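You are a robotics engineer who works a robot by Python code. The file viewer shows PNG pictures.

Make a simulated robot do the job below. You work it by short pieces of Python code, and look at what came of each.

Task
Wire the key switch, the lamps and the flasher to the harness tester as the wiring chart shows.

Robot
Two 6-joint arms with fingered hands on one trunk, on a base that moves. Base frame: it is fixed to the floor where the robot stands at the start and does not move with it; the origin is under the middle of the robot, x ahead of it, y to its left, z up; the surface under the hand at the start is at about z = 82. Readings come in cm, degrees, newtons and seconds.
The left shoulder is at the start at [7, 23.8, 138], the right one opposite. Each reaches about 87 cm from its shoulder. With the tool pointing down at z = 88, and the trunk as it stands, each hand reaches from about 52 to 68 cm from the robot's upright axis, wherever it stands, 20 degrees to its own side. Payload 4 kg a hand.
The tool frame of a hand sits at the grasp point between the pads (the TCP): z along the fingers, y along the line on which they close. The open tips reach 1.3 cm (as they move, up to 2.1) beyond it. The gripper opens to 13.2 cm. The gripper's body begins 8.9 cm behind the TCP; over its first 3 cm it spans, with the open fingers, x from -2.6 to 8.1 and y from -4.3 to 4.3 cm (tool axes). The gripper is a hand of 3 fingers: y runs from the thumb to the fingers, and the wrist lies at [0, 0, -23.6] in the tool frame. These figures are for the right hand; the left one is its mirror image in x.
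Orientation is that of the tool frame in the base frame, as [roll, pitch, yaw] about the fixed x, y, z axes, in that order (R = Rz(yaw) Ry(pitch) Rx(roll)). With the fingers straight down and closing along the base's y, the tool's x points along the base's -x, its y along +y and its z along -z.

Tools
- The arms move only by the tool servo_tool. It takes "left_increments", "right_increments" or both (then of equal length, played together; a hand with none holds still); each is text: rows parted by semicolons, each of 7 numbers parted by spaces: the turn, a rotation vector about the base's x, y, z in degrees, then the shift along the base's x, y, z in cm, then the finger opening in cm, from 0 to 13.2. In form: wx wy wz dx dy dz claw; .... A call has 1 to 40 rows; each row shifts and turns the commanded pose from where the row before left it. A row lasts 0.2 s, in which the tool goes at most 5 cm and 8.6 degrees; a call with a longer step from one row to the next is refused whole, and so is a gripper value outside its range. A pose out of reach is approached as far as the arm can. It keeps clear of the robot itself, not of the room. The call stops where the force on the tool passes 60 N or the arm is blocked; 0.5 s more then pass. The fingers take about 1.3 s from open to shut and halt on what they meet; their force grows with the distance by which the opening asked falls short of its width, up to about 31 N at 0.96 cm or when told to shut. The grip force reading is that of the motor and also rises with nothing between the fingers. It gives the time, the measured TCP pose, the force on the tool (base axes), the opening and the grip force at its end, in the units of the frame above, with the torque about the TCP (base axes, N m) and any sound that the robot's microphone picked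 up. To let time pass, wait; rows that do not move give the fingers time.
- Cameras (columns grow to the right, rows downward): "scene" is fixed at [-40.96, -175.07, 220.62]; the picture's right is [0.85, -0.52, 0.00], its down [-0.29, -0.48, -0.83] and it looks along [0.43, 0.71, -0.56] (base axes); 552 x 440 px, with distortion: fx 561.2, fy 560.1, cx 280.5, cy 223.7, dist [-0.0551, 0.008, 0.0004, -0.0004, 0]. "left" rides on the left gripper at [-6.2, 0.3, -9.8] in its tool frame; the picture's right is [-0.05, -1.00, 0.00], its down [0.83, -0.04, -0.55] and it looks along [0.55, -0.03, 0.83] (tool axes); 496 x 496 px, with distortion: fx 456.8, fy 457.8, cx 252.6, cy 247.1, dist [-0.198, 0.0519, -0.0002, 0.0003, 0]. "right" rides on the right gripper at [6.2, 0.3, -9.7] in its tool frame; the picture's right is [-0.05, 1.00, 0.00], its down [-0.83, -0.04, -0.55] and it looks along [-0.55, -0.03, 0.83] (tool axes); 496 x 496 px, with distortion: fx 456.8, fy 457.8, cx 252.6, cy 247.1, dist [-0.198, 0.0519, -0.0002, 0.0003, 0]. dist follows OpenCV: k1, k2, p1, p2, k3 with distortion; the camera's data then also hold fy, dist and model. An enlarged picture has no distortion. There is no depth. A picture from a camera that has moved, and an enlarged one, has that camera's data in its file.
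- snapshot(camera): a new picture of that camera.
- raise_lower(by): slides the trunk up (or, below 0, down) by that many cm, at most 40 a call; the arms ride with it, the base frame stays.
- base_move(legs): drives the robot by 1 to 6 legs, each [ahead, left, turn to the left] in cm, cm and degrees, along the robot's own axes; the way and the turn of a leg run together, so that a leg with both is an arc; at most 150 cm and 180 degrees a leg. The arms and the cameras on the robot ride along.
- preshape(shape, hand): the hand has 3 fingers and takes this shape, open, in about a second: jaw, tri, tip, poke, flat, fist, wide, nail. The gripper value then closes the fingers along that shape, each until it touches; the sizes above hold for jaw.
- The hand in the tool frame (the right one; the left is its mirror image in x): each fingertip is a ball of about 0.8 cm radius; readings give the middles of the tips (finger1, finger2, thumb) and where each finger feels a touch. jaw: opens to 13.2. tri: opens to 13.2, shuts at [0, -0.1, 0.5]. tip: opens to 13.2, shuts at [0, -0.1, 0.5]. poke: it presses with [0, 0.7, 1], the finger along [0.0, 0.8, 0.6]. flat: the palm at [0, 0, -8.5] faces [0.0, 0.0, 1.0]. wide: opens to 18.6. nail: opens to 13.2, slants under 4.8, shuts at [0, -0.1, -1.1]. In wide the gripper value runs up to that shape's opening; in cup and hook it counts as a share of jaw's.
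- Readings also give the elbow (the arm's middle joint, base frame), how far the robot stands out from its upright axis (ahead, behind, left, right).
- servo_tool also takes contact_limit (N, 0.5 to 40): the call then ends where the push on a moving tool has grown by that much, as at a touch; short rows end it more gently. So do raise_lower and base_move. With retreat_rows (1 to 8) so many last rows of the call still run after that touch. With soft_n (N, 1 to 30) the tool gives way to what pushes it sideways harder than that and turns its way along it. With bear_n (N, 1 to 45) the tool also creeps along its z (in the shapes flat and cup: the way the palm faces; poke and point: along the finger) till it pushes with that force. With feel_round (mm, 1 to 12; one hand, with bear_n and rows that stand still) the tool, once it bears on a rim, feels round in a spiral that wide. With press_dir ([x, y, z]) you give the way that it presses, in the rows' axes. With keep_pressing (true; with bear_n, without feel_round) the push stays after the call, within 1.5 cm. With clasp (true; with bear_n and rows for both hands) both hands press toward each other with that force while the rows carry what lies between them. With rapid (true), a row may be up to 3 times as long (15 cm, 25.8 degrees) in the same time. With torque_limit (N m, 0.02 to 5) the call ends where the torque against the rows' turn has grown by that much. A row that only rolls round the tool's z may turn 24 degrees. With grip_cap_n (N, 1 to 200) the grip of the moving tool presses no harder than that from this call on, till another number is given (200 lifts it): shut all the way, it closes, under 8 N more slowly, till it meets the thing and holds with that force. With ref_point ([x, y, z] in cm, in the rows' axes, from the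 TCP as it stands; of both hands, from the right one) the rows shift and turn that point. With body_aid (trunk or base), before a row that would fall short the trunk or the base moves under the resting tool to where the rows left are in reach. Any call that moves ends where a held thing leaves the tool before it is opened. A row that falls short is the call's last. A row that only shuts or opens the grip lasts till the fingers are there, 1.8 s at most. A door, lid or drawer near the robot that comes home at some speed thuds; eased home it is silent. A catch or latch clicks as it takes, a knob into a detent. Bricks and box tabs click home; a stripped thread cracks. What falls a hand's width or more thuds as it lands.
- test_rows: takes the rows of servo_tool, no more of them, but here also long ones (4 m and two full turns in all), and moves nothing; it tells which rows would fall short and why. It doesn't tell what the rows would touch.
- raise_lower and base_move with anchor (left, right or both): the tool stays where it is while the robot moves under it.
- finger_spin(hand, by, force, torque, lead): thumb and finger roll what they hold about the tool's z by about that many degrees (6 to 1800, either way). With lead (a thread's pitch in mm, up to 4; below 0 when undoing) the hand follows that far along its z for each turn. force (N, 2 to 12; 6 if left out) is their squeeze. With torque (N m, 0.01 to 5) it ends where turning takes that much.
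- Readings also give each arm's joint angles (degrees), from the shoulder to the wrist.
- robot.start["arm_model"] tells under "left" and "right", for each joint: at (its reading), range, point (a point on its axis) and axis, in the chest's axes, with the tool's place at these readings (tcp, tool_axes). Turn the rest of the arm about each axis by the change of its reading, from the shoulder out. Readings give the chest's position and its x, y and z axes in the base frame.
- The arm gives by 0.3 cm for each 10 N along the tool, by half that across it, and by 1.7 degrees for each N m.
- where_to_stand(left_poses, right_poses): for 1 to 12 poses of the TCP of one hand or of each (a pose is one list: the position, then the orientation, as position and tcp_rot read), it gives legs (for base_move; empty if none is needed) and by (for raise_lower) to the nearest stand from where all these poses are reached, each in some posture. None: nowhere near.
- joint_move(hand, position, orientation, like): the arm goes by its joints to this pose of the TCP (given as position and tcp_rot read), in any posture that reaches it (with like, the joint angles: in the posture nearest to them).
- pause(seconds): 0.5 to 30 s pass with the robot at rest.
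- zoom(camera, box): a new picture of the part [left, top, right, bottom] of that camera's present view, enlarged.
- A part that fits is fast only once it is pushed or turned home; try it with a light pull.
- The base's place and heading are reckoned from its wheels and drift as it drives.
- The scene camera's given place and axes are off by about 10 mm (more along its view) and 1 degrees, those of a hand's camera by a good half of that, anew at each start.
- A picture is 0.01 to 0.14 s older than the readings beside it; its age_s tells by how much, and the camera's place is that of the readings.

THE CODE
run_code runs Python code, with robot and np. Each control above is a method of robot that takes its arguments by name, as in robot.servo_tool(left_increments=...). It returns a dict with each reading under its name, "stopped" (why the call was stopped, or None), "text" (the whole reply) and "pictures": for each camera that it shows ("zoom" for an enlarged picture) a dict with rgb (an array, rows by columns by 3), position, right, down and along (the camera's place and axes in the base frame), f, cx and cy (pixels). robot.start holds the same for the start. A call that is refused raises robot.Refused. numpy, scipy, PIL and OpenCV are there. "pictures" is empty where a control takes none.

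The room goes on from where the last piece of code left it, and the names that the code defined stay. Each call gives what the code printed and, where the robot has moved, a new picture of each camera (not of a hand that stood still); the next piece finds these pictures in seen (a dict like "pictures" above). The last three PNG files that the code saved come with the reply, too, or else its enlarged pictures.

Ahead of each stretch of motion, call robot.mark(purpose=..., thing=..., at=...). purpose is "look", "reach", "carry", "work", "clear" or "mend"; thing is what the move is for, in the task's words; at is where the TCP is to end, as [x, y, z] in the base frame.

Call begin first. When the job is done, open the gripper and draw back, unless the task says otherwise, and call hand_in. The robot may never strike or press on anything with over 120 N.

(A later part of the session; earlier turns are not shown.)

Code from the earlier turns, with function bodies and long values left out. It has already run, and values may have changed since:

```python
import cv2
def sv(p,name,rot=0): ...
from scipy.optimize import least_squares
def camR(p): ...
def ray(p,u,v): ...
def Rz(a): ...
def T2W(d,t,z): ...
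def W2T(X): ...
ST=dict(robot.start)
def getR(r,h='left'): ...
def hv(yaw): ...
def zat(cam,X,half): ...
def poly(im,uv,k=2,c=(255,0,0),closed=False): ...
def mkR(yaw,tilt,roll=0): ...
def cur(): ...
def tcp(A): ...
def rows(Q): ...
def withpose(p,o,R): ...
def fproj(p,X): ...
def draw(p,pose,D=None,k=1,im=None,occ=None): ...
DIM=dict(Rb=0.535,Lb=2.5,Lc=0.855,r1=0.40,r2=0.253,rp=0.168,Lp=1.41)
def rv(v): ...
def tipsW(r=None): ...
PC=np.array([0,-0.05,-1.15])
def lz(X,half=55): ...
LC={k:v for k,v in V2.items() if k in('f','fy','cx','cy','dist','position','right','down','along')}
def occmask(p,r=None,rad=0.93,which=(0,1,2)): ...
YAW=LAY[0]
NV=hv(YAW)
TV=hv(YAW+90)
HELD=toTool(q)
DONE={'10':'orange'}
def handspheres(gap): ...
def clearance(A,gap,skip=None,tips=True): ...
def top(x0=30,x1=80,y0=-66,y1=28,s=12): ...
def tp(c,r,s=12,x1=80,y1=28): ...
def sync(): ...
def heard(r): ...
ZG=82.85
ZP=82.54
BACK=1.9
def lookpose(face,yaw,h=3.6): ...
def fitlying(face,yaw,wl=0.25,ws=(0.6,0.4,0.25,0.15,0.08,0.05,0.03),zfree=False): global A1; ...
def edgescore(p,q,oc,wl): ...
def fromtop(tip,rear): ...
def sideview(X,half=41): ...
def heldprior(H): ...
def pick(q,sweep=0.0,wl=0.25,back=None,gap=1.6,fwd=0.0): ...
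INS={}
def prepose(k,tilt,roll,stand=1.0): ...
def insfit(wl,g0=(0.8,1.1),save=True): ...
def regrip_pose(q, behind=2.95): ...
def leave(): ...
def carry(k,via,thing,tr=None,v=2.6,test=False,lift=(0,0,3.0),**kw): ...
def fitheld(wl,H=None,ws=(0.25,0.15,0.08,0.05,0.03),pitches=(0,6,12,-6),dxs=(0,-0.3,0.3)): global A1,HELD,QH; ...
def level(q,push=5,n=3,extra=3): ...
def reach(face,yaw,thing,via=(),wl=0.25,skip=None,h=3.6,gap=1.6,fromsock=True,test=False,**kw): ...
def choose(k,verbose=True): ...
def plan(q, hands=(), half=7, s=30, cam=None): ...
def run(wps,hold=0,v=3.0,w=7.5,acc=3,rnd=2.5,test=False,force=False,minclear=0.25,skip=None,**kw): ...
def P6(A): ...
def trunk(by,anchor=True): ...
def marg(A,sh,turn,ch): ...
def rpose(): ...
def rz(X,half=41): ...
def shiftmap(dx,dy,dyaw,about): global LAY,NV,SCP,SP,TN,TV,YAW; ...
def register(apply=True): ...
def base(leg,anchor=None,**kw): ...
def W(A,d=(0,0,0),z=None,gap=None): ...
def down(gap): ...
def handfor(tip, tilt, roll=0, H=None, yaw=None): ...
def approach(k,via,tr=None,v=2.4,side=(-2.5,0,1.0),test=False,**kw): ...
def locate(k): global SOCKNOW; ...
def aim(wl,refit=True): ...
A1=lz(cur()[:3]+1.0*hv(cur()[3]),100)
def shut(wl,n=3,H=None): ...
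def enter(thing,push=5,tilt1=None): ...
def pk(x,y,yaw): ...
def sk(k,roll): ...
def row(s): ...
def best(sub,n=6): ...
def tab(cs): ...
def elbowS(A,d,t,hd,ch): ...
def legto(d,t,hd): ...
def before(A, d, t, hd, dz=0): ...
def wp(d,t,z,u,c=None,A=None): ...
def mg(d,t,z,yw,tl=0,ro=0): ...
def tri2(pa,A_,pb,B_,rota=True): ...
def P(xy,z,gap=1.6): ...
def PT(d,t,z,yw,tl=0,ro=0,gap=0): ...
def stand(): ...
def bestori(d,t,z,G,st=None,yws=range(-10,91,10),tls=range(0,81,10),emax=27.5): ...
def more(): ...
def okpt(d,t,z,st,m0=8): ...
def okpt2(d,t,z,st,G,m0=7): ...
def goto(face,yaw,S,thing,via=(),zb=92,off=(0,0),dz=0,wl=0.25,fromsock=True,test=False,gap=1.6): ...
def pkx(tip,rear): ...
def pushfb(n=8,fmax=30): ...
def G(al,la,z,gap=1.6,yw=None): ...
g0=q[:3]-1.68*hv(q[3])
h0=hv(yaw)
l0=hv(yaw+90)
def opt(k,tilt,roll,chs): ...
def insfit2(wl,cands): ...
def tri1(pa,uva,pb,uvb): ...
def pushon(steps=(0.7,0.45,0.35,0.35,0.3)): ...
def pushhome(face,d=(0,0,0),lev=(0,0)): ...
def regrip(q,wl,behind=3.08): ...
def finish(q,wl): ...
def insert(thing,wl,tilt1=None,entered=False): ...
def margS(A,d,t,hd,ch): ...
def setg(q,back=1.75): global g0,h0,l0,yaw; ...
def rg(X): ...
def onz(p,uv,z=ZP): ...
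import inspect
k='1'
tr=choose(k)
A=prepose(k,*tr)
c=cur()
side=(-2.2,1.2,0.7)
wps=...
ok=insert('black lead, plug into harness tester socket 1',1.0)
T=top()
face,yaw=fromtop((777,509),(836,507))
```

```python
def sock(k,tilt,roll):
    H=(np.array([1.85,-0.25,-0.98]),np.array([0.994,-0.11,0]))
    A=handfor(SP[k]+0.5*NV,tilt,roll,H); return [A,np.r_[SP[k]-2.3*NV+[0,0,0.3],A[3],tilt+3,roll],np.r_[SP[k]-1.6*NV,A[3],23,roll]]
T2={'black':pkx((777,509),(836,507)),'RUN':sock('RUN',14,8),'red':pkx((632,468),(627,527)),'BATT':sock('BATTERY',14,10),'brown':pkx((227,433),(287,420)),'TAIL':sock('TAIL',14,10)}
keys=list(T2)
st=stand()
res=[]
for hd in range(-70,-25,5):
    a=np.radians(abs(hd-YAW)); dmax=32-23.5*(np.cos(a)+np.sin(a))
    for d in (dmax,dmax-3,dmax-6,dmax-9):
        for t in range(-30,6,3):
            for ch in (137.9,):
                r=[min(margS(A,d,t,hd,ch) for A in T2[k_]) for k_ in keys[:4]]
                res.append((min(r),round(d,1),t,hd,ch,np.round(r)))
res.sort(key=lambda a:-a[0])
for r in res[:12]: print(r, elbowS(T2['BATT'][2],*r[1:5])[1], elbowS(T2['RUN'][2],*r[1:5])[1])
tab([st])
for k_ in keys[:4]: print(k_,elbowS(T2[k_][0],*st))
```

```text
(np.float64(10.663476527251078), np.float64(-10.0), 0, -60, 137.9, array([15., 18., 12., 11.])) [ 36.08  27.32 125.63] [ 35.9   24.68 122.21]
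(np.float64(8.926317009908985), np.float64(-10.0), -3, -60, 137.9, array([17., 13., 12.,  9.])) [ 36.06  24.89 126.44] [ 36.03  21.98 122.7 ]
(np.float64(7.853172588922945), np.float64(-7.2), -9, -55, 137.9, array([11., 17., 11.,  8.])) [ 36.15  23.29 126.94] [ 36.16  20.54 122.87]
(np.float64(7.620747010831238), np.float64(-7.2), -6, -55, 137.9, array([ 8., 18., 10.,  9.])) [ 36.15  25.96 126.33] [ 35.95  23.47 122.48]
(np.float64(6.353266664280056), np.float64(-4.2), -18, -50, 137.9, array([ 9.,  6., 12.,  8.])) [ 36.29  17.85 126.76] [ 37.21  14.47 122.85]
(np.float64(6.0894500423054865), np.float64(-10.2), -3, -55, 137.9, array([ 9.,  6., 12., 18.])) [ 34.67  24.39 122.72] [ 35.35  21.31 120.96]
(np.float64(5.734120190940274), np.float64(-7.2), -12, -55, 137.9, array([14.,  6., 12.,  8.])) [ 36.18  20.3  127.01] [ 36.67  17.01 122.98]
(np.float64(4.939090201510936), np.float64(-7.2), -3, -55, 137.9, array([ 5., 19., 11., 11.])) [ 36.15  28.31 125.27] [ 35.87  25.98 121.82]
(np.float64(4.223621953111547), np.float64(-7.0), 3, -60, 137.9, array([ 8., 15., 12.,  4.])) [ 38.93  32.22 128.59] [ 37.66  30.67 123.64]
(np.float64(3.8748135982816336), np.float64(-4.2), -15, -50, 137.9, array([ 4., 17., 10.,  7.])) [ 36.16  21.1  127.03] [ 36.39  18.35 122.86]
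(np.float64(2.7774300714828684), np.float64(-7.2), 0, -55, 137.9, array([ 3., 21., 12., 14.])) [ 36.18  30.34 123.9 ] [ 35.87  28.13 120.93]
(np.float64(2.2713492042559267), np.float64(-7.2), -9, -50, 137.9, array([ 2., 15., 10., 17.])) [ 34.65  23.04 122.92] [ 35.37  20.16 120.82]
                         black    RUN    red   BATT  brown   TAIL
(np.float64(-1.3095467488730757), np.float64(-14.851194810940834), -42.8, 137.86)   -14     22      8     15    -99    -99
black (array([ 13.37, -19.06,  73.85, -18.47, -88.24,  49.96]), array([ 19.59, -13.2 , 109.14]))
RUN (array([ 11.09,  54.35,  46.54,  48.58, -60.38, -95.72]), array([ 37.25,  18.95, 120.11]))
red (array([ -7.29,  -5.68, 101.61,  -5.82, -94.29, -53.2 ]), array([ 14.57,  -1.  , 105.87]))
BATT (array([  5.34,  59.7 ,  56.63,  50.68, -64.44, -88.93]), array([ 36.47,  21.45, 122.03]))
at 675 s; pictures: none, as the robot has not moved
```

```python
res=[]
for hd in (-50,-52,-54,-56,-58):
    a=np.radians(abs(hd-YAW)); dmax=32-23.5*(np.cos(a)+np.sin(a))
    for d in (-4,-5.5,-7,-8.5,-10):
        for t in (-16,-14,-12,-10,-8,-6,-4):
            ch=137.9
            r=[min(margS(A,d,t,hd,ch) for A in T2[k_]) for k_ in keys[:4]]
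            res.append((round(min(r),1),d,t,hd,ch,np.round(r)))
res.sort(key=lambda a:-a[0])
for r in res[:14]: print(r, elbowS(T2['BATT'][2],*r[1:5])[1])
```

```text
(np.float64(10.7), -8.5, -6, -56, 137.9, array([11., 17., 11., 11.])) [ 35.65  24.42 125.57]
(np.float64(10.1), -8.5, -8, -56, 137.9, array([14., 10., 11., 10.])) [ 35.67  22.6  125.89]
(np.float64(9.4), -8.5, -4, -56, 137.9, array([ 9., 19., 11., 12.])) [ 35.66  26.09 125.06]
(np.float64(8.9), -7, -10, -54, 137.9, array([10., 16., 11.,  9.])) [ 35.89  22.66 126.41]
(np.float64(8.9), -10, -4, -58, 137.9, array([15.,  9., 12., 12.])) [ 35.43  24.14 125.05]
(np.float64(8.7), -8.5, -8, -54, 137.9, array([10.,  9., 11., 14.])) [ 35.11  22.59 124.4 ]
(np.float64(8.4), -7, -12, -54, 137.9, array([12.,  8., 11.,  9.])) [ 35.93  20.67 126.5 ]
(np.float64(8.0), -8.5, -6, -54, 137.9, array([ 8., 15., 11., 14.])) [ 35.07  24.33 123.98]
(np.float64(7.8), -5.5, -14, -52, 137.9, array([ 9., 14., 11.,  8.])) [ 36.14  20.55 126.94]
(np.float64(7.7), -8.5, -4, -58, 137.9, array([13., 17., 11.,  8.])) [ 36.43  25.98 126.97]
(np.float64(7.6), -7, -8, -54, 137.9, array([ 8., 18., 10., 10.])) [ 35.87  24.5  126.1 ]
(np.float64(7.1), -7, -12, -52, 137.9, array([ 9.,  7., 11., 12.])) [ 35.32  20.73 124.97]
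(np.float64(7.0), -7, -4, -56, 137.9, array([ 7., 17., 10.,  7.])) [ 36.79  27.7  127.06]
(np.float64(7.0), -10, -4, -56, 137.9, array([12.,  7., 11., 15.])) [ 34.94  24.04 123.68]
at 675 s; pictures: none, as the robot has not moved
```

```python
S=(-7,-10,-54)
b=np.array(ST['robot x, y, heading']); th=S[2]-b[2]
o,Rc=rpose(); o2=Rz(th)@(o-np.r_[b[:2],0])+T2W(S[0],S[1],0); p2=withpose(LC,o2,Rz(th)@Rc); p1=withpose(LC,o,Rc)
print(W2T(o),W2T(o2))
for k_ in ('RUN','BATTERY','1','LEFT','TAIL'): print(k_,fproj(p1,SP[k_]).round(),fproj(p2,SP[k_]).round())
def rect(z,X,hw=4.0,hh=2.5,s=16):
    tt,zz=np.meshgrid(np.arange(hw,-hw,-1/s),np.arange(hh,-hh,-1/s)); P=X+tt[...,None]*TV+zz[...,None]*np.array([0,0,1.])
    u=fproj(z,P).astype(np.float32); return cv2.remap(z['rgb'],u[...,0],u[...,1],cv2.INTER_LINEAR)
full=withpose(robot.snapshot(camera='right')['pictures']['right'],o,Rc)
im=rect(full,T2W(75.8,-9,97),45,15,12); 
for t in range(-50,36,10): cv2.putText(im,str(t),(int((36-t)*12),12),0,0.45,(0,0,255),1)
for z_ in range(85,112,5): cv2.putText(im,str(z_),(0,int((112-z_)*12)),0,0.45,(0,0,255),1)
sv(im,'z0.png'); sv(np.rot90(full['rgb'],-1),'z1.png')
```

```text
[ 16.12 -87.32 106.22] [ -3.97 -84.47 106.22]
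RUN [238. 306.] [240. 331.]
BATTERY [224. 309.] [226. 333.]
1 [217. 252.] [216. 270.]
LEFT [223. 169.] [216. 183.]
TAIL [224. 111.] [213. 129.]
at 675 s; pictures: z0.png, z1.png
```

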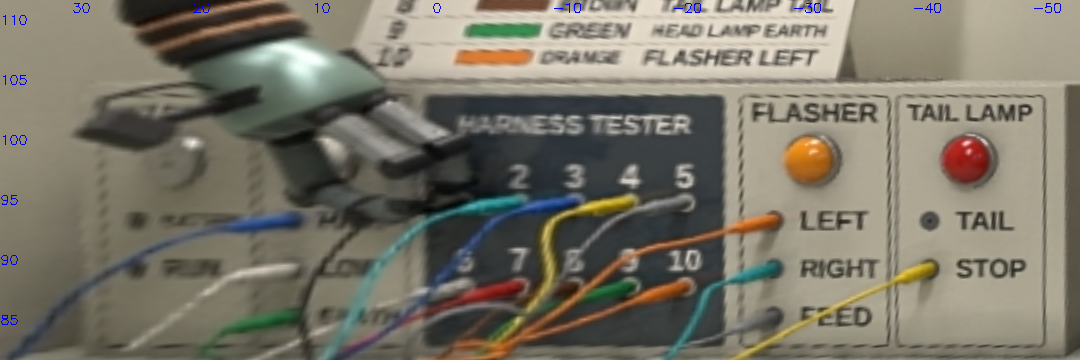

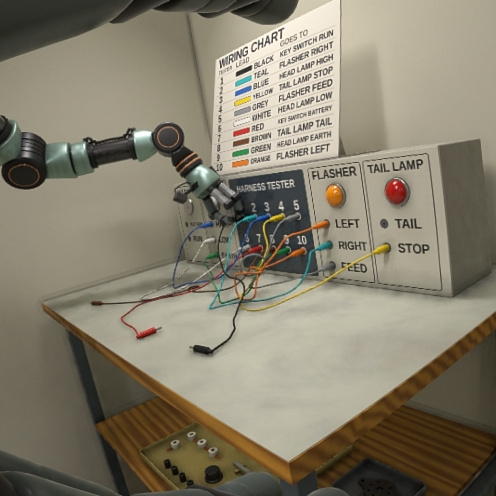

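```python
LMK={}
def lmstore(L_=((-17,101.3),(-31.5,102.3),(-44.5,102.3),(-45,93.3),(-33.5,93.3),(21.5,89.4),(21.5,93.4),(-46,89.3))):
    LMK.clear()
    for t,z_ in L_:
        X=T2W(W2T(SP['8'])[0]+0.1,t,z_); z=rz(X,41)
        LMK[(t,z_)]=(W2T(X-SP['8']),cv2.cvtColor(rect(z,X,3.6,1.4),cv2.COLOR_RGB2GRAY).astype(np.float32))
def register(apply=True):
    obs={};XX={}
    for kk,(rel,tm) in LMK.items():
        X=SP['8']+T2W(*rel); p=withpose(LC,*rpose()); u=fproj(p,X)
        if u.min()<25 or u.max()>471: continue
        z=rz(X,41); im=cv2.cvtColor(rect(z,X,6.6,2.9),cv2.COLOR_RGB2GRAY).astype(np.float32)
        m=cv2.matchTemplate(cv2.GaussianBlur(im,(0,0),1.2),cv2.GaussianBlur(tm,(0,0),1.2),cv2.TM_CCOEFF_NORMED); j,i=np.unravel_index(m.argmax(),m.shape)
        if m.max()<0.75 or not(0<i<m.shape[1]-1 and 0<j<m.shape[0]-1): print('skip',kk,round(float(m.max()),2)); continue
        sub=lambda a,b_,c_:0.5*(a-c_)/(a-2*b_+c_)
        ii=i+sub(*m[j,i-1:i+2]); jj=j+sub(*m[j-1:j+2,i]); Xs=X+(3.0-ii/16)*TV+(1.5-jj/16)*np.array([0,0,1.])
        v=Xs-z['position']; obs[kk]=camR(z).T@(v/np.linalg.norm(v)); XX[kk]=X
    o,Rc=rpose(); c0=SP['8'].copy(); ks=list(obs)
    def f(x):
        X=(np.array([XX[k] for k in ks])-c0)@Rz(x[2]).T+c0+[x[0],x[1],0]; v=(X-o-x[3:6])@(rv(x[6:9])@Rc); n=np.linalg.norm(v,axis=1)[:,None]
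        return np.r_[((v/n-np.array([obs[k] for k in ks]))*n/0.03).ravel(),x[:2]/0.5,x[2]/0.5,x[3:6]/0.08,x[6:9]/0.08]
    s=least_squares(f,np.zeros(9),loss='soft_l1'); print('register',len(ks),'shift d,t',W2T(np.r_[s.x[:2],0])[:2],'yaw',round(s.x[2],2),'cam',s.x[3:],'res',np.abs(f(s.x)[:3*len(ks)]).max()*0.03)
    if apply and len(ks)>=3: shiftmap(*s.x[:3],c0)
lmstore(); register(False)
T=top(); sv(T,'z1.png')
Q=goto(face,yaw,S,'black lead, second plug',via=[(60,-1,96,0.1)],zb=90,wl=1.0,test=True)
for X in T2['black']+T2['RUN']+T2['red']+T2['BATT']:
    B=before(X,*S); r=robot.where_to_stand(left_poses=[list(map(float,np.r_[tcp(B),__import__('scipy').spatial.transform.Rotation.from_matrix(getR(ST)@mkR(*cur()[3:6]).T@mkR(*cur()[3:6])@np.eye(3)).as_euler('xyz',degrees=True)]))]) if False else None
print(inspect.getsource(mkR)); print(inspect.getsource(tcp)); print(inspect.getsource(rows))
```

```text
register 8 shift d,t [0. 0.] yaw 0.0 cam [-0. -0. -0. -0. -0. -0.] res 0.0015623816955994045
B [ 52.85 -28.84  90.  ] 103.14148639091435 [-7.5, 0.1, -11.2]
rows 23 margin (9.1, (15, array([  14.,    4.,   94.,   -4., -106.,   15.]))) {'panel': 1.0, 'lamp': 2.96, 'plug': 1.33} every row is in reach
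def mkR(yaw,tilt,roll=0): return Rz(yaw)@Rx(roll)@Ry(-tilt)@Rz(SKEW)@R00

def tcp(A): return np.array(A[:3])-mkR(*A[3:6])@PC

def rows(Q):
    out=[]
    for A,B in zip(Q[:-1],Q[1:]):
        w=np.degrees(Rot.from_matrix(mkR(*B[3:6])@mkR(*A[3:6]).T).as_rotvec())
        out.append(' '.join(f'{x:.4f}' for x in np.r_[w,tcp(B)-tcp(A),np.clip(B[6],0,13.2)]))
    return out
at 675 s; pictures: scene, z1.png
```

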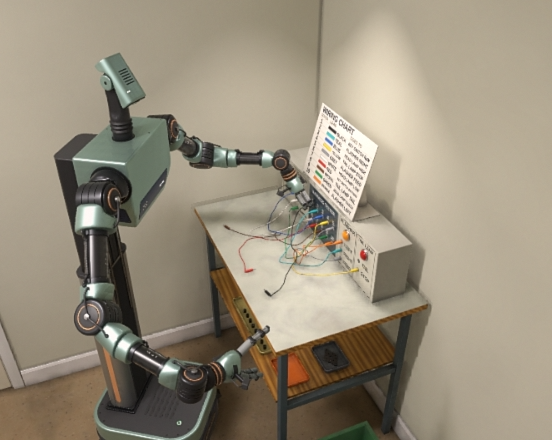

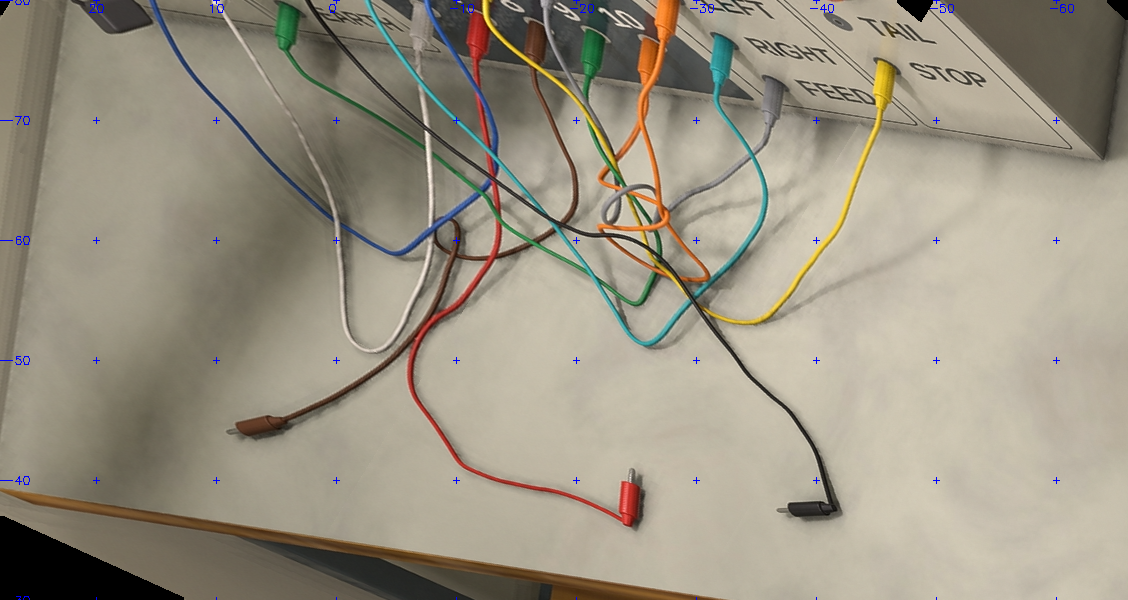

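```python
face,yaw=fromtop((777,510),(836,509)); print(face,yaw)
via=[(60,-1,96.5,0.1),(54,-13,94,0.55)]
Q=goto(face,yaw,S,'black lead, second plug',via=via,zb=90,wl=1.0,test=True)
Pk=np.r_[face[:2]-1.6*hv(yaw)[:2],ZG,yaw,0,0,1.6]
Q2=run([Q[6],Q[12],Q[18],Q[-1],before(Pk,*S)],test=True,skip='1')
```

```text
[ 37.53 -38.24  82.54] 90.97102193107919
B [ 52.71 -28.89  90.  ] 102.1710219310792 [-7.5, 0.1, -11.2]
rows 22 margin (6.6, (14, array([  10.,    5.,  101.,   -3., -108.,   13.]))) {'panel': 1.02, 'lamp': 2.97, 'plug': 1.33} every row is in reach
rows 24 margin (7.2, (14, array([  12.,    3.,   98.,   -4., -108.,   17.]))) {'panel': 1.0, 'lamp': 3.09, 'plug': 1.52} every row is in reach
at 675 s; pictures: scene
```

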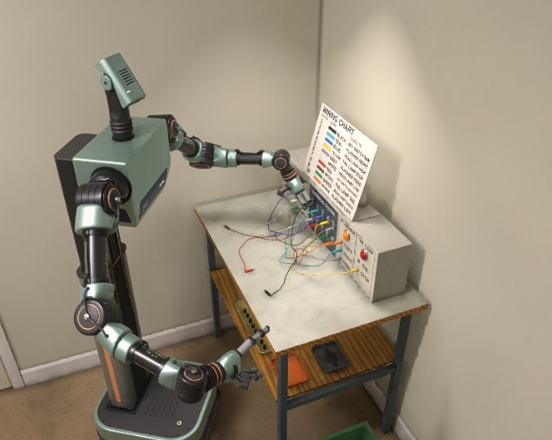

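```python
q=goto(face,yaw,S,'black lead, second plug',via=via,zb=90,wl=1.0); print(stand())
```

```text
t 679.9 22 rows err [-0.27 -0.1  -0.11 -0.37  0.4  -0.1 ] F [-0.9, -1.0, 0.3] gap 1.49 stop None [] []
base [-7.82, -8.46, -54.3] None [ 37.14 -40.56  89.97  90.3    0.4   -0.2 ] [-0.8, -0.1, -0.5]
register 8 shift d,t [-0.01 -0.28] yaw -0.14 cam [ 0.    0.01 -0.04 -0.01  0.11  0.01] res 0.014535691914519871
t 683.0 5 rows err [-0.09 -0.04  0.05 -0.13  0.2   0.  ] F [0.8, -0.4, 0.1] gap 1.49 stop None [] []
lying [ 36.9  -38.19  82.54  92.55   0.  ] score 0.92 free fit [ 36.9  -38.13  82.47  92.4    2.52] 0.93
(np.float64(-6.409993020565262), np.float64(-9.573347871894379), -54.3, 137.89)
at 683 s; pictures: scene, right, left, z0.png
```

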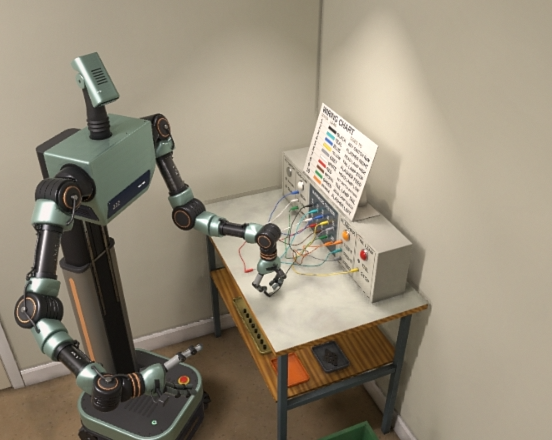

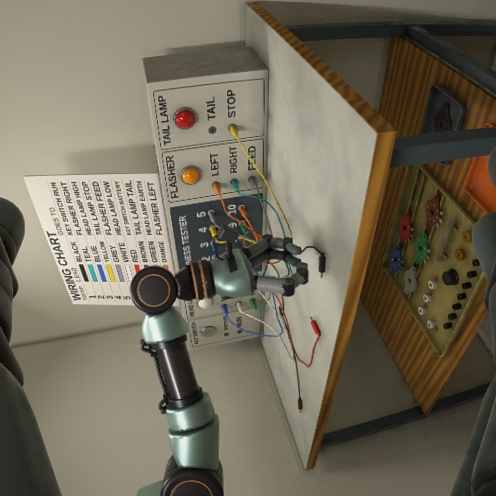

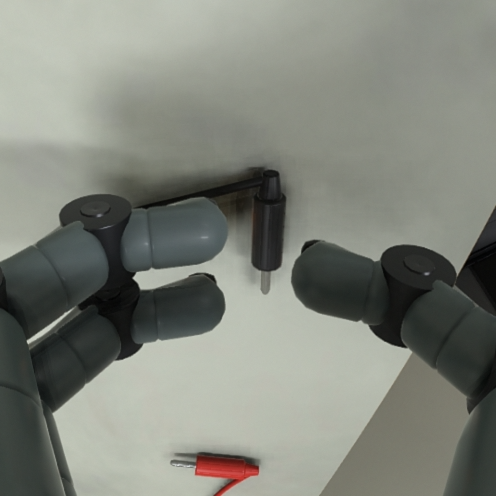

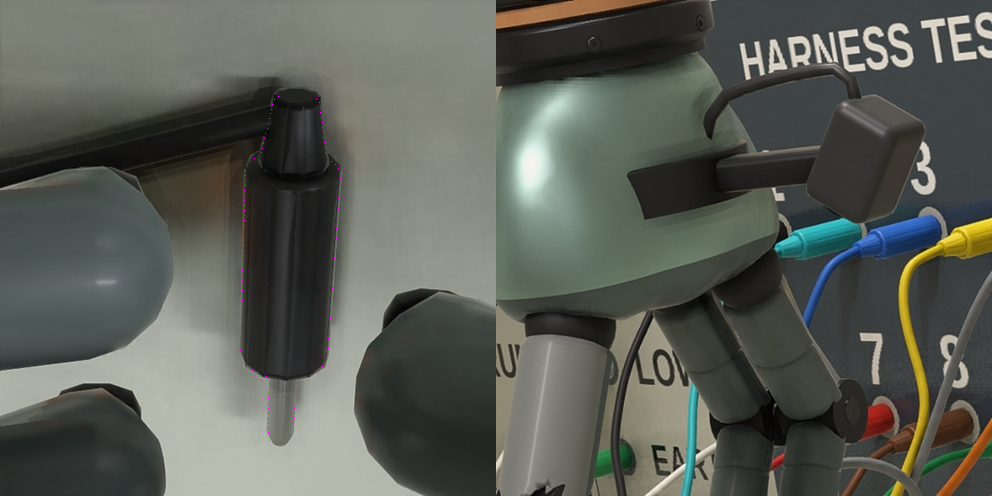

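```python
print(DIM,BACK,ZP,ZG,PC)
setg(q,1.75)
c=cur(); R=mkR(*c[3:6]); print('tips in hand frame',[(R.T@(t_-c[:3])).round(2) if False else ((t_-c[:3])@np.array([hv(c[3]),hv(c[3]+90),[0,0,1]]).T).round(2) for t_ in tipsW()])
z=lz(q[:3]-2.5*h0-1.5*l0,150)
def onz(p,u,v,zz):
    o,d=ray(p,u,v); return o+d*(zz-o[2])/d[2]
im=z['rgb'].copy()
for al in np.arange(-3,2.1,1):
    for la in np.arange(-6,2.1,1):
        u=fproj(z,np.r_[(g0+al*h0+la*l0)[:2],82.2]); cv2.circle(im,(int(u[0]),int(u[1])),2 if (al or la) else 4,(255,0,0),-1)
sv(np.hstack([im,sideview(q[:3]-2*h0,41)]),'z0.png')
```

```text
{'Rb': 0.535, 'Lb': 2.5, 'Lc': 0.855, 'r1': 0.4, 'r2': 0.253, 'rp': 0.168, 'Lp': 1.41} 1.9 82.54 82.85 [ 0.   -0.05 -1.15]
tips in hand frame [array([-1.3 , -1.71, -0.02]), array([ 1.31, -1.71,  0.03]), array([0.02, 1.6 , 0.  ])]
at 683 s; pictures: z0.png
```

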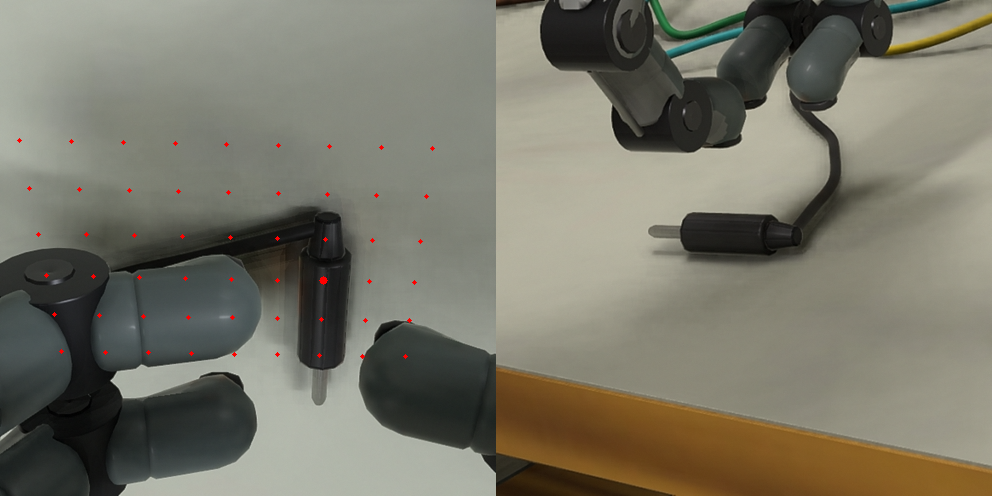

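```python
robot.mark(purpose='reach',thing='black lead, second plug',at=list(tcp(G(-0.2,-0.1,ZG)).round(1)))
run([G(1.25,-0.15,84.7),G(1.25,-0.15,83.05),G(-0.3,-0.15,83.0)],v=0.75,acc=2,rnd=0.3,minclear=0.1,hold=1)
print(rg(cur()),tipsW()[:,2])
q2=fitlying(q[:3]-0.3*h0,yaw,1.0); print('plug face now',rg(q2),'hand',rg(cur()))
sv(np.hstack([draw(A1,q2,occ=occmask(A1)),sideview(q[:3]-2*h0,41)]),'z0.png')
```

```text
t 685.4 11 rows err [ 0.25 -0.07 -0.12  0.05 -0.4  -0.2 ] F [0.4, -0.5, 0.5] gap 1.49 stop None [] []
(-0.38, -0.4) [82.87 82.91 82.87]
lying [ 37.18 -39.7   82.54  92.74   0.  ] score 0.85 free fit [ 37.18 -39.73  82.58  92.63   0.78] 0.83
plug face now (0.23, -0.2) hand (-0.38, -0.4)
at 685 s; pictures: scene, left, z0.png
```

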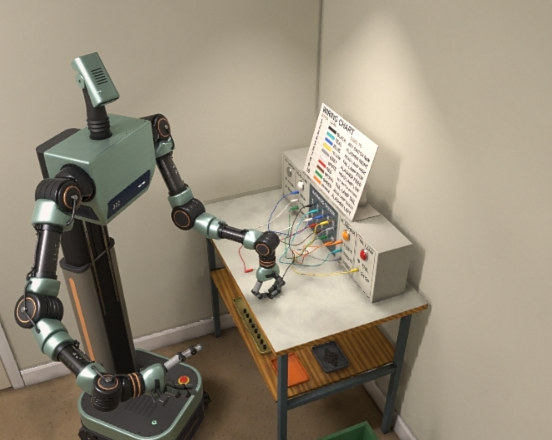

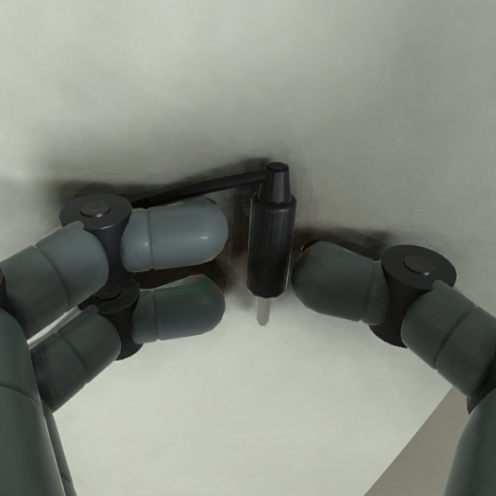

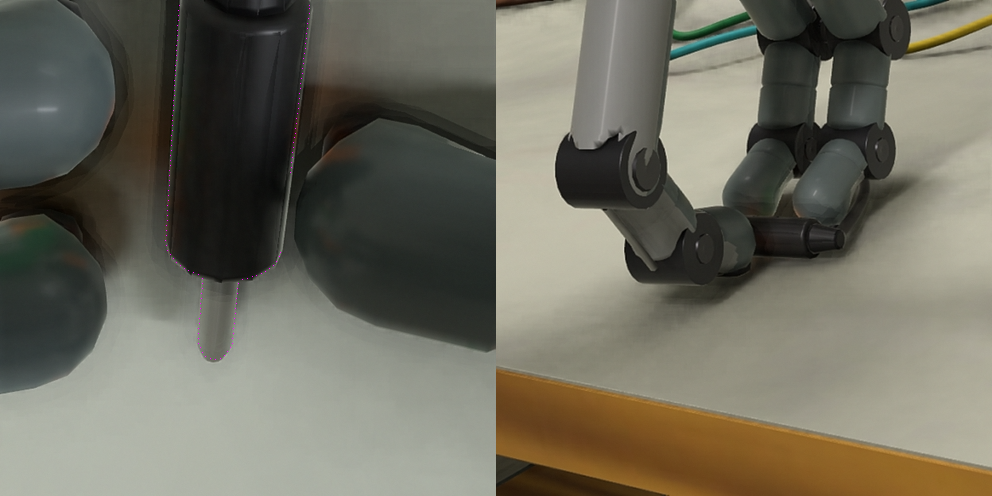

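```python
y0=q2[3]; Pv=q2[:3]-3.35*hv(y0)
def SW(th,back,lat,z=83.0): return np.r_[(Pv+(3.35-back)*hv(y0+th)+lat*hv(y0+th+90))[:2],z,y0+th,0,0,1.6]
sync()
wps=[SW(5,0.6,0.25),SW(15,0.7,0.35),SW(27,1.05,0.35),SW(39,1.5,0.35),SW(50,1.8,0.3),SW(50,1.82,0.0)]
Q=run(wps,v=0.75,acc=2,rnd=0.3,minclear=0.1,test=True); print(Q.round(2)); print(ST['left_joint angles'])
```

```text
rows 10 margin (14.0, (7, array([ 22.,  -9.,  65.,  -8., -87., 107.]))) {'panel': 25.62, 'lamp': 24.84, 'plug': 9.0} every row is in reach
[[ 37.4  -40.3   82.88  92.6   -0.4   -0.2    1.6 ]
 [ 37.23 -40.32  82.91  93.88  -0.3   -0.15   1.6 ]
 [ 36.75 -40.37  82.99  97.86  -0.04  -0.02   1.6 ]
 [ 36.36 -40.55  83.   104.56   0.     0.     1.6 ]
 [ 36.1  -40.82  83.   111.43   0.     0.     1.6 ]
 [ 35.93 -41.16  83.   118.29   0.     0.     1.6 ]
 [ 35.87 -41.53  83.   125.16   0.     0.     1.6 ]
 [ 35.85 -41.91  83.   132.02   0.     0.     1.6 ]
 [ 35.89 -42.19  83.   138.88   0.     0.     1.6 ]
 [ 36.02 -42.23  83.   142.58   0.     0.     1.6 ]
 [ 36.12 -42.12  83.   142.74   0.     0.     1.6 ]]
[19.7, -6.4, 0.0, 69.5, -5.9, -88.7, 59.1]
at 685 s; pictures: scene
```

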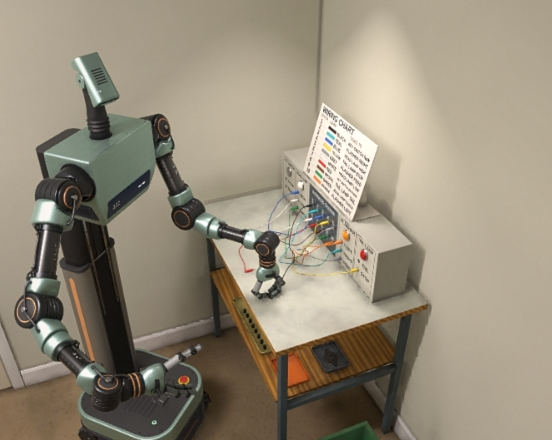

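```python
robot.mark(purpose='reach',thing='black lead, second plug (swing it clear of its cord)',at=list(tcp(wps[-1]).round(1)))
run(wps,v=0.75,acc=2,rnd=0.3,minclear=0.1,hold=1)
c=cur(); q3=fitlying(c[:3]+1.8*hv(c[3]),c[3]-3,1.0); setg(q3,1.8); print('hand rel',rg(cur()),'dyaw',q3[3]-c[3],tipsW()[:,2])
sv(np.hstack([draw(A1,q3,occ=occmask(A1)),sideview(c[:3],41)]),'z0.png')
```

```text
t 687.7 11 rows err [-0.16 -0.1  -0.02  0.16  0.3   0.1 ] F [-0.4, -0.2, 0.0] gap 1.49 stop None [] []
lying [ 35.57 -41.32  82.54 121.38   0.  ] score 0.91 free fit [ 35.63 -41.36  82.61 121.7   -1.07] 0.94
hand rel (0.83, 0.14) dyaw -21.525150121392258 [82.95 83.01 82.98]
at 688 s; pictures: scene, left, z0.png
```

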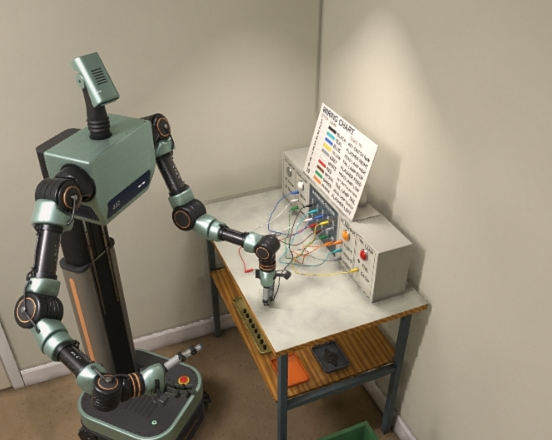

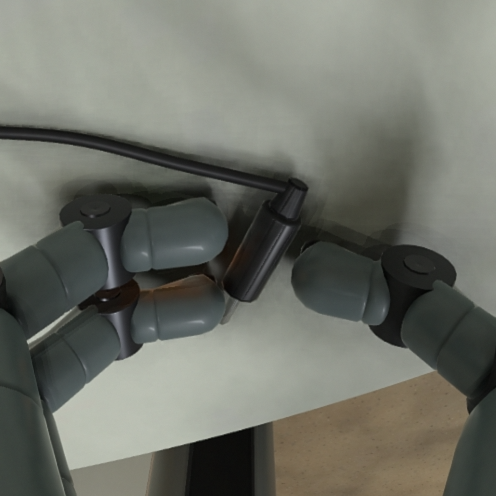

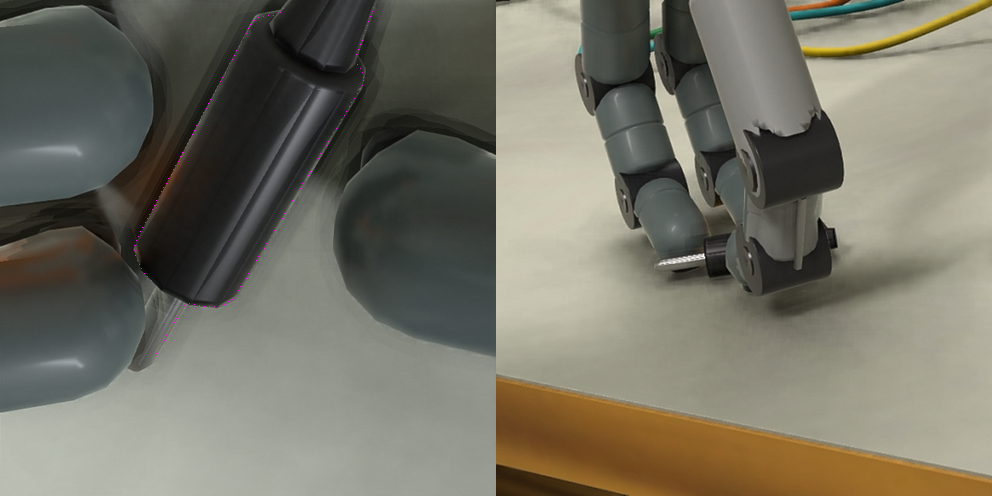

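```python
c=cur(); Pv=q3[:3]-3.35*hv(q3[3])
def SW2(th): return np.r_[(Pv+Rz(th)@(c[:3]-Pv))[:2],83.0,c[3]+th,0,0,1.6]
wps=[SW2(t_) for t_ in (10,20,30,40,48)]
Q=run(wps,v=0.75,acc=2,rnd=0.3,minclear=0.1,test=True); print(Q[-1].round(2)); print([ (j['range']) for j in robot.start['arm_model']['left']['joints']] if 'joints' in robot.start['arm_model']['left'] else robot.start['arm_model']['left'])
```

```text
rows 9 margin (11.6, (8, array([ 24., -11.,  61., -10., -86., 160.]))) {'panel': 25.59, 'lamp': 24.71, 'plug': 9.0} every row is in reach
[ 34.95 -43.88  83.   190.9    0.     0.     1.6 ]
{'at': [45.73, -19.26, 0.0, 54.51, -13.55, -101.5, 101.37], 'range': [[-66.0, 170.0], [-23.0, 147.0], [0.0, 0.0], [2.0, 144.0], [-164.0, 164.0], [-115.0, 115.0], [-172.0, 172.0]], 'point': [[6.65, 16.99, 0.04], [6.65, 23.97, 0.02], [13.17, 20.79, -6.29], [30.46, 13.37, -18.88], [40.59, 10.63, -19.67], [61.19, 6.53, -15.31], [61.21, 6.52, -20.81]], 'axis': [[0.0, -1.0, 0.0015], [0.6962, 0.0011, 0.7178], [0.0, 0.0, 0.0], [-0.2368, -0.9437, 0.2311], [-0.9603, 0.1912, -0.2033], [-0.1956, -0.9807, 0.0017], [-0.0036, 0.0024, 1.0]], 'slides': [False, False, False, False, False, False, False], 'tcp': [61.28, 6.47, -38.95], 'tool_axes': [[-1.0, -0.0015, -0.0036], [-0.0015, 1.0, -0.0024], [0.0036, -0.0024, -1.0]]}
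at 688 s; pictures: scene
```

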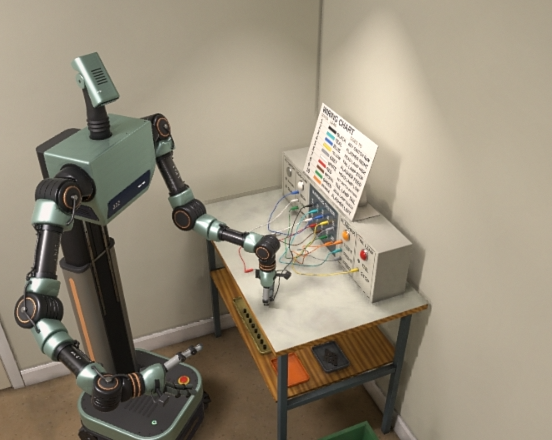

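```python
robot.mark(purpose='mend',thing='black lead, second plug (swing it clear of its cord)',at=list(tcp(wps[-1]).round(1)))
run(wps,v=0.75,acc=2,rnd=0.3,minclear=0.1,hold=1)
c=cur(); print(c); q4=fitlying(Pv+3.35*hv(q3[3]+48),q3[3]+48,1.0); setg(q4,1.8); print('hand rel',rg(cur()),'dyaw',q4[3]-c[3],tipsW()[:,2])
sv(np.hstack([draw(A1,q4,occ=occmask(A1)),sideview(c[:3],41)]),'z0.png')
```

```text
t 690.0 10 rows err [ 0.05  0.02  0.05  0.   -0.4  -0.1 ] F [0.6, -0.3, -0.3] gap 1.49 stop None [] []
[ 35.   -43.86  83.05 190.9   -0.4   -0.1 ]
lying [ 34.13 -43.41  82.54 170.58   0.  ] score 0.87 free fit [ 34.12 -43.4   82.55 170.02   2.06] 0.88
hand rel (0.87, 0.31) dyaw -20.32167627008002 [83.04 83.07 83.05]
at 690 s; pictures: scene, left, z0.png
```

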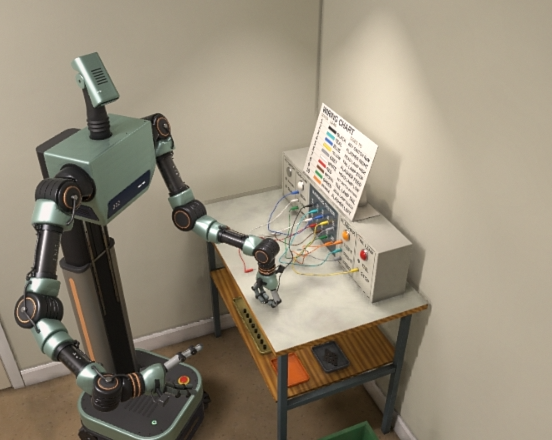

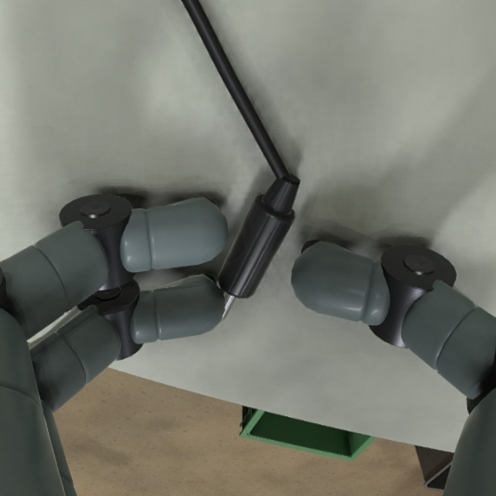

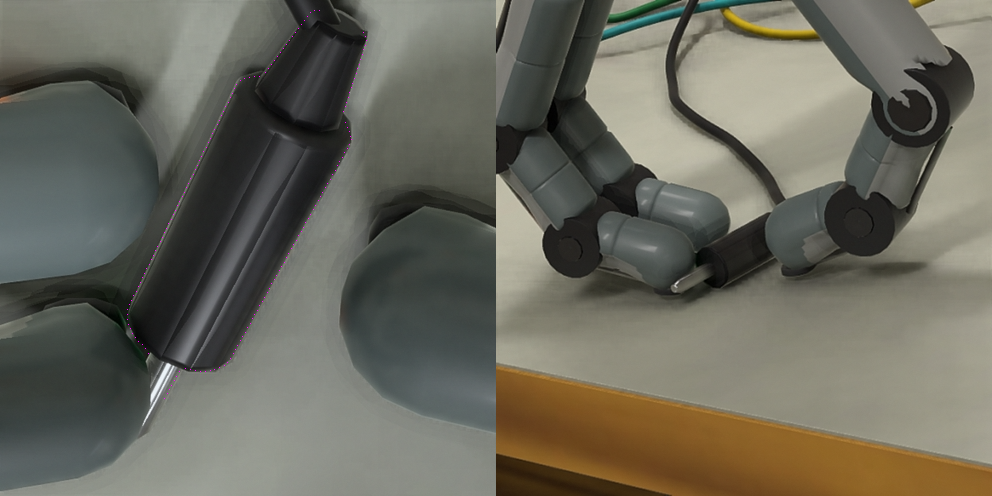

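```python
robot.mark(purpose='reach',thing='black lead, second plug',at=list(tcp(G(0,0,ZG)).round(1)))
run([G(0.87,0.05,83.05,yw=yaw+4),G(0.6,0.0,83.05),G(-0.05,0.0,82.98)],v=0.6,acc=2,rnd=0.2,minclear=0.1,hold=1)
q5=fitlying(q4[:3],q4[3],1.0); print(rg(q5),rg(cur()),q5[3]-cur()[3])
if 1.55<rg(q5)[0]-rg(cur())[0]<2.1 and abs(q5[3]-cur()[3])<10:
    if down(1.6): print(shut(1.0),HELD)
```

```text
t 691.7 7 rows err [-0.07  0.03  0.07  0.02  0.2   0.  ] F [-0.1, 0.2, -0.5] gap 1.49 stop None [] []
lying [ 33.9  -43.35  82.54 171.1    0.  ] score 0.8 free fit [ 33.99 -43.36  82.64 171.09   0.73] 0.83
(2.04, -0.01) (0.03, -0.02) 0.4986285605638159
down: tips z [82.8  82.86 82.83] touch [[-1.2, 1.57, -0.27], [1.1, 1.59, -0.34], [0.02, -1.73, -0.3]] F [0.1, 0.1, 2.0]
shut: gap 0.69 gf 4.9 [[-1.23, 0.9, -1.19], [1.17, 1.16, -1.11], [-0.04, -1.32, -1.18]]
held [ 1.89 -0.14 -1.01] yaw/pitch in hand [ 2.53 -0.64] scores [(0.94, -1), (0.91, 0), (0.9, 1), (0.52, -7)]
True (array([ 1.89, -0.14, -1.01]), array([ 1.  , -0.04,  0.01]))
at 694 s; pictures: scene, left, z0.png
```

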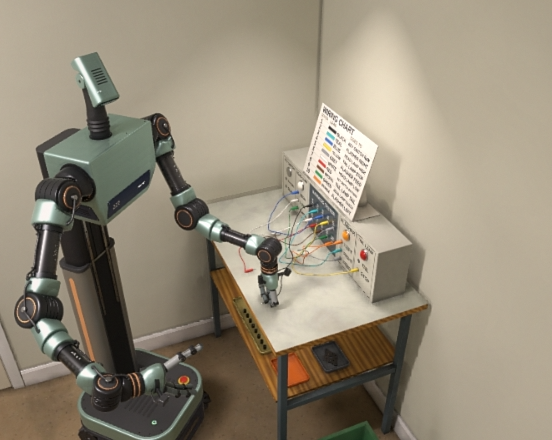

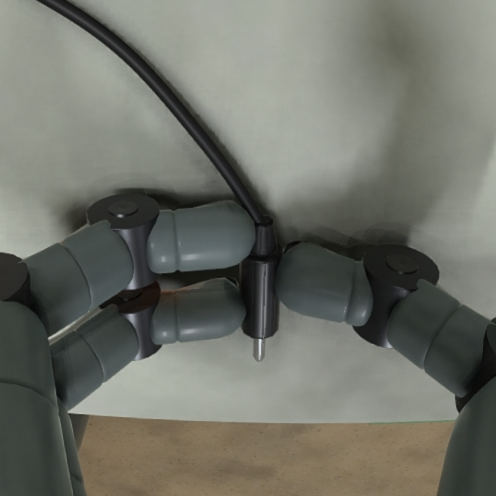

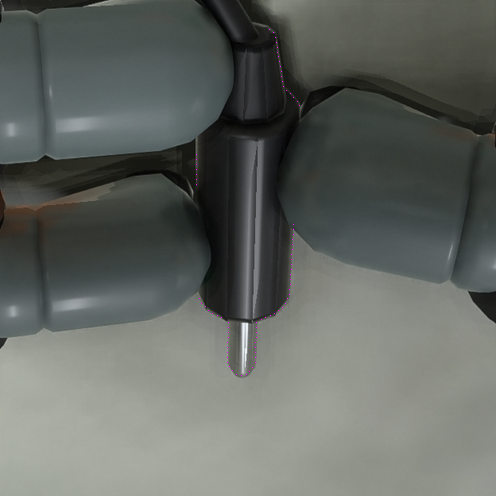

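```python
k='RUN'; st=stand(); print(st); print(choose(k))
for tl,ro in ((13,0),(13,6),(14,8),(15,0),(15,8),(13,-6)): opt(k,tl,ro,(st[3],))
tr=(13,0); A=prepose(k,*tr); A[2]-=0.2
c=cur()
wps=[np.r_[c[:2],86,c[3:6],0],PT(46,-30,89,135,2,0),PT(51,-14,91.5,75,6,0),PT(54,4,93,25,10,0),PT(59,19,93,YAW,12,0),np.r_[A[:3]+T2W(-6,0.3,1.5),A[3:],0],np.r_[A[:3]+T2W(-2.2,0,0.5),A[3:],0],np.r_[A,0]]
Q=run(wps,test=True,skip=k); print(np.array([elbowS(X,*st)[1][1] for X in Q]).round(1))
```

```text
(np.float64(-6.409993020565262), np.float64(-9.573347871894379), -54.3, 137.89)
RUN (13, -6, {'panel': 0.64, 'lamp': 0.64, 'plug': 6.54})
(13, -6)
13 0 {'panel': 0.38, 'lamp': 0.07, 'plug': 6.07} [[10, 18, 16]]
13 6 {'panel': 0.39, 'lamp': -0.66, 'plug': 5.75} [[18, 18, 16]]
14 8 {'panel': 0.41, 'lamp': -0.73, 'plug': 5.67} [[20, 18, 17]]
15 0 {'panel': 0.42, 'lamp': 0.25, 'plug': 6.08} [[15, 17, 16]]
15 8 {'panel': 0.42, 'lamp': -0.61, 'plug': 5.67} [[20, 17, 17]]
13 -6 {'panel': 0.38, 'lamp': 0.5, 'plug': 6.49} [[-99, 7, 17]]
rows 34 margin (-99.0, (22, None)) {'panel': 2.13, 'lamp': 1.08, 'plug': 6.85} left hand would fall short: row 23, 24, 25, 26, 27, 28 (row 23: the arm can't take that pose from this posture; short by 2.4 cm and 5.0 degrees; another posture of the arm reaches the last pose; with body_aid the robot looks for a place from which the rows are in reach)
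Traceback (most recent call last):
  File "code237", line 6, in <module>
    Q=run(wps,test=True,skip=k); print(np.array([elbowS(X,*st)[1][1] for X in Q]).round(1))
                                                 ~~~~~~~~~~~~~~~~^^^
TypeError: 'NoneType' object is not subscriptable
at 694 s; pictures: scene
```

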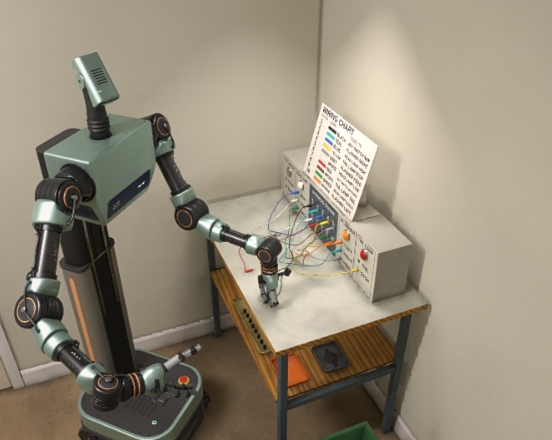

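```python
for X in Q[18:]: 
    qq,e=elbowS(X,*st); print(W2T(X[:3]).round(1),X[3:6].round(0),None if qq is None else qq.round(0),None if e is None else e.round(1))
sv(np.hstack([sideview(SP['BATTERY']+[0,-1,2],41),zat('scene',SP['BATTERY']+[0,-3,2],30)['rgb'][:496,:496] if zat('scene',SP['BATTERY'],30)['rgb'].shape[0]>=496 else np.zeros((496,1,3),np.uint8)]),'z0.png')
```

```text
[52.2 -7.1 92.1] [56.  8.  0.] [  -2.   38.  102.   31. -101.   26.] [ 30.3  14.2 112.4]
[52.6 -4.4 92.3] [48.  8.  0.] [ -6.  44. 104.  37. -97.  22.] [ 31.1  17.6 114.8]
[53.  -1.7 92.5] [41.  9.  0.] [-12.  52. 105.  43. -90.  17.] [ 32.1  20.9 118.2]
[53.5  1.  92.7] [33.  9.  0.] [-20.  63. 106.  49. -80.  14.] [ 33.5  23.7 123. ]
[54.   3.6 93. ] [26. 10.  0.] [-33.  78. 107.  58. -65.  14.] [ 36.5  24.9 130.7]
[54.8  6.4 93. ] [19. 10.  0.] None None
[55.8  9.3 93. ] [13. 11.  0.] None None
[56.7 12.1 93. ] [ 7. 11.  0.] None None
[57.6 14.9 93. ] [ 0. 11.  0.] None None
[58.6 17.8 93. ] [-6. 12.  0.] None None
[60.2 20.1 92.5] [-9. 12.  0.] None None
[62.4 22.  91.7] [-10.  13.   0.] None None
[64.6 23.8 90.9] [-11.  13.   0.] None None
[67.1 24.5 90.1] [-11.  13.   0.] [-33.  76.  59.  95. -42. -84.] [ 35.8  25.2 129.6]
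[69.5 24.4 89.5] [-11.  13.   0.] [-13.  67.  48.  82. -52. -90.] [ 36.   22.8 125. ]
[71.  24.3 89.2] [-11.  13.   0.] [ -2.  63.  39.  75. -55. -96.] [ 37.   20.4 123.4]
[71.5 24.3 89. ] [-11.  13.   0.] [  3.  62.  36.  72. -56. -98.] [ 37.6  19.4 123. ]
at 694 s; pictures: z0.png
```

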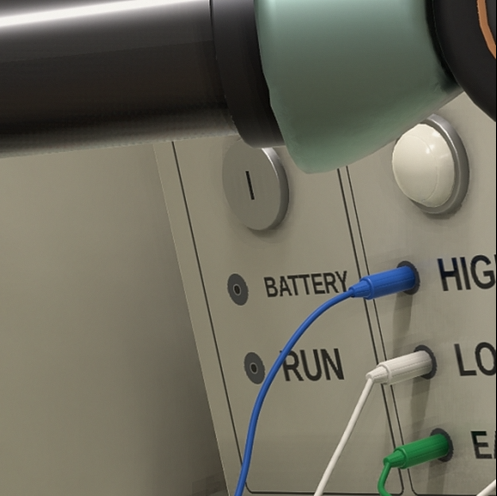

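```python
z=rz(SP['BATTERY']+T2W(0,-3.4,5),41); im=z['rgb'].copy()
cK=SP['BATTERY']+T2W(0,-3.4,5.0)
for dd,col in ((0.1,(255,0,0)),(-0.8,(0,255,0))):
    poly(im,fproj(z,np.array([cK+dd*NV+2.1*(np.cos(t)*TV+np.sin(t)*np.array([0,0,1])) for t in np.linspace(0,6.3,40)])),1,col)
sv(cv2.resize(np.ascontiguousarray(np.rot90(im,-1))[120:380,120:380],None,fx=3,fy=3,interpolation=cv2.INTER_CUBIC),'z0.png')
for (d,t,yw) in ((53,0,25),(53,0,0),(55,6,0),(57,12,-5),(59,18,-9),(63,22,-10),(66,24,-10)):
    print(d,t,yw,[[round(margS(PT(d,t,z_,yw,tl,ro),*st)) for ro in (0,8,16)] for z_,tl in ((88,8),(90,8),(90,14),(92,14),(94,14))])
```

```text
53 0 25 [[29, 22, 12], [24, 21, 10], [28, 19, 9], [23, 18, 7], [17, 17, 5]]
53 0 0 [[25, 28, 17], [20, 27, 15], [21, 29, 17], [13, 27, 15], [2, 21, 13]]
55 6 0 [[10, 20, 27], [-5, 14, 25], [-99, 13, 25], [-99, 2, 19], [-99, -99, 13]]
57 12 -5 [[-99, 6, 17], [-99, -99, 10], [-99, -99, 6], [-99, -99, -99], [-99, -99, -99]]
59 18 -9 [[-99, -99, 6], [-99, -99, -99], [-99, -99, -99], [-99, -99, -99], [-99, -99, -99]]
63 22 -10 [[2, 4, 10], [-99, -99, 1], [-99, -99, -99], [-99, -99, -99], [-99, -99, -99]]
66 24 -10 [[11, 12, 15], [4, 6, 9], [-7, -3, 3], [-99, -99, -99], [-99, -99, -99]]
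at 694 s; pictures: z0.png
```

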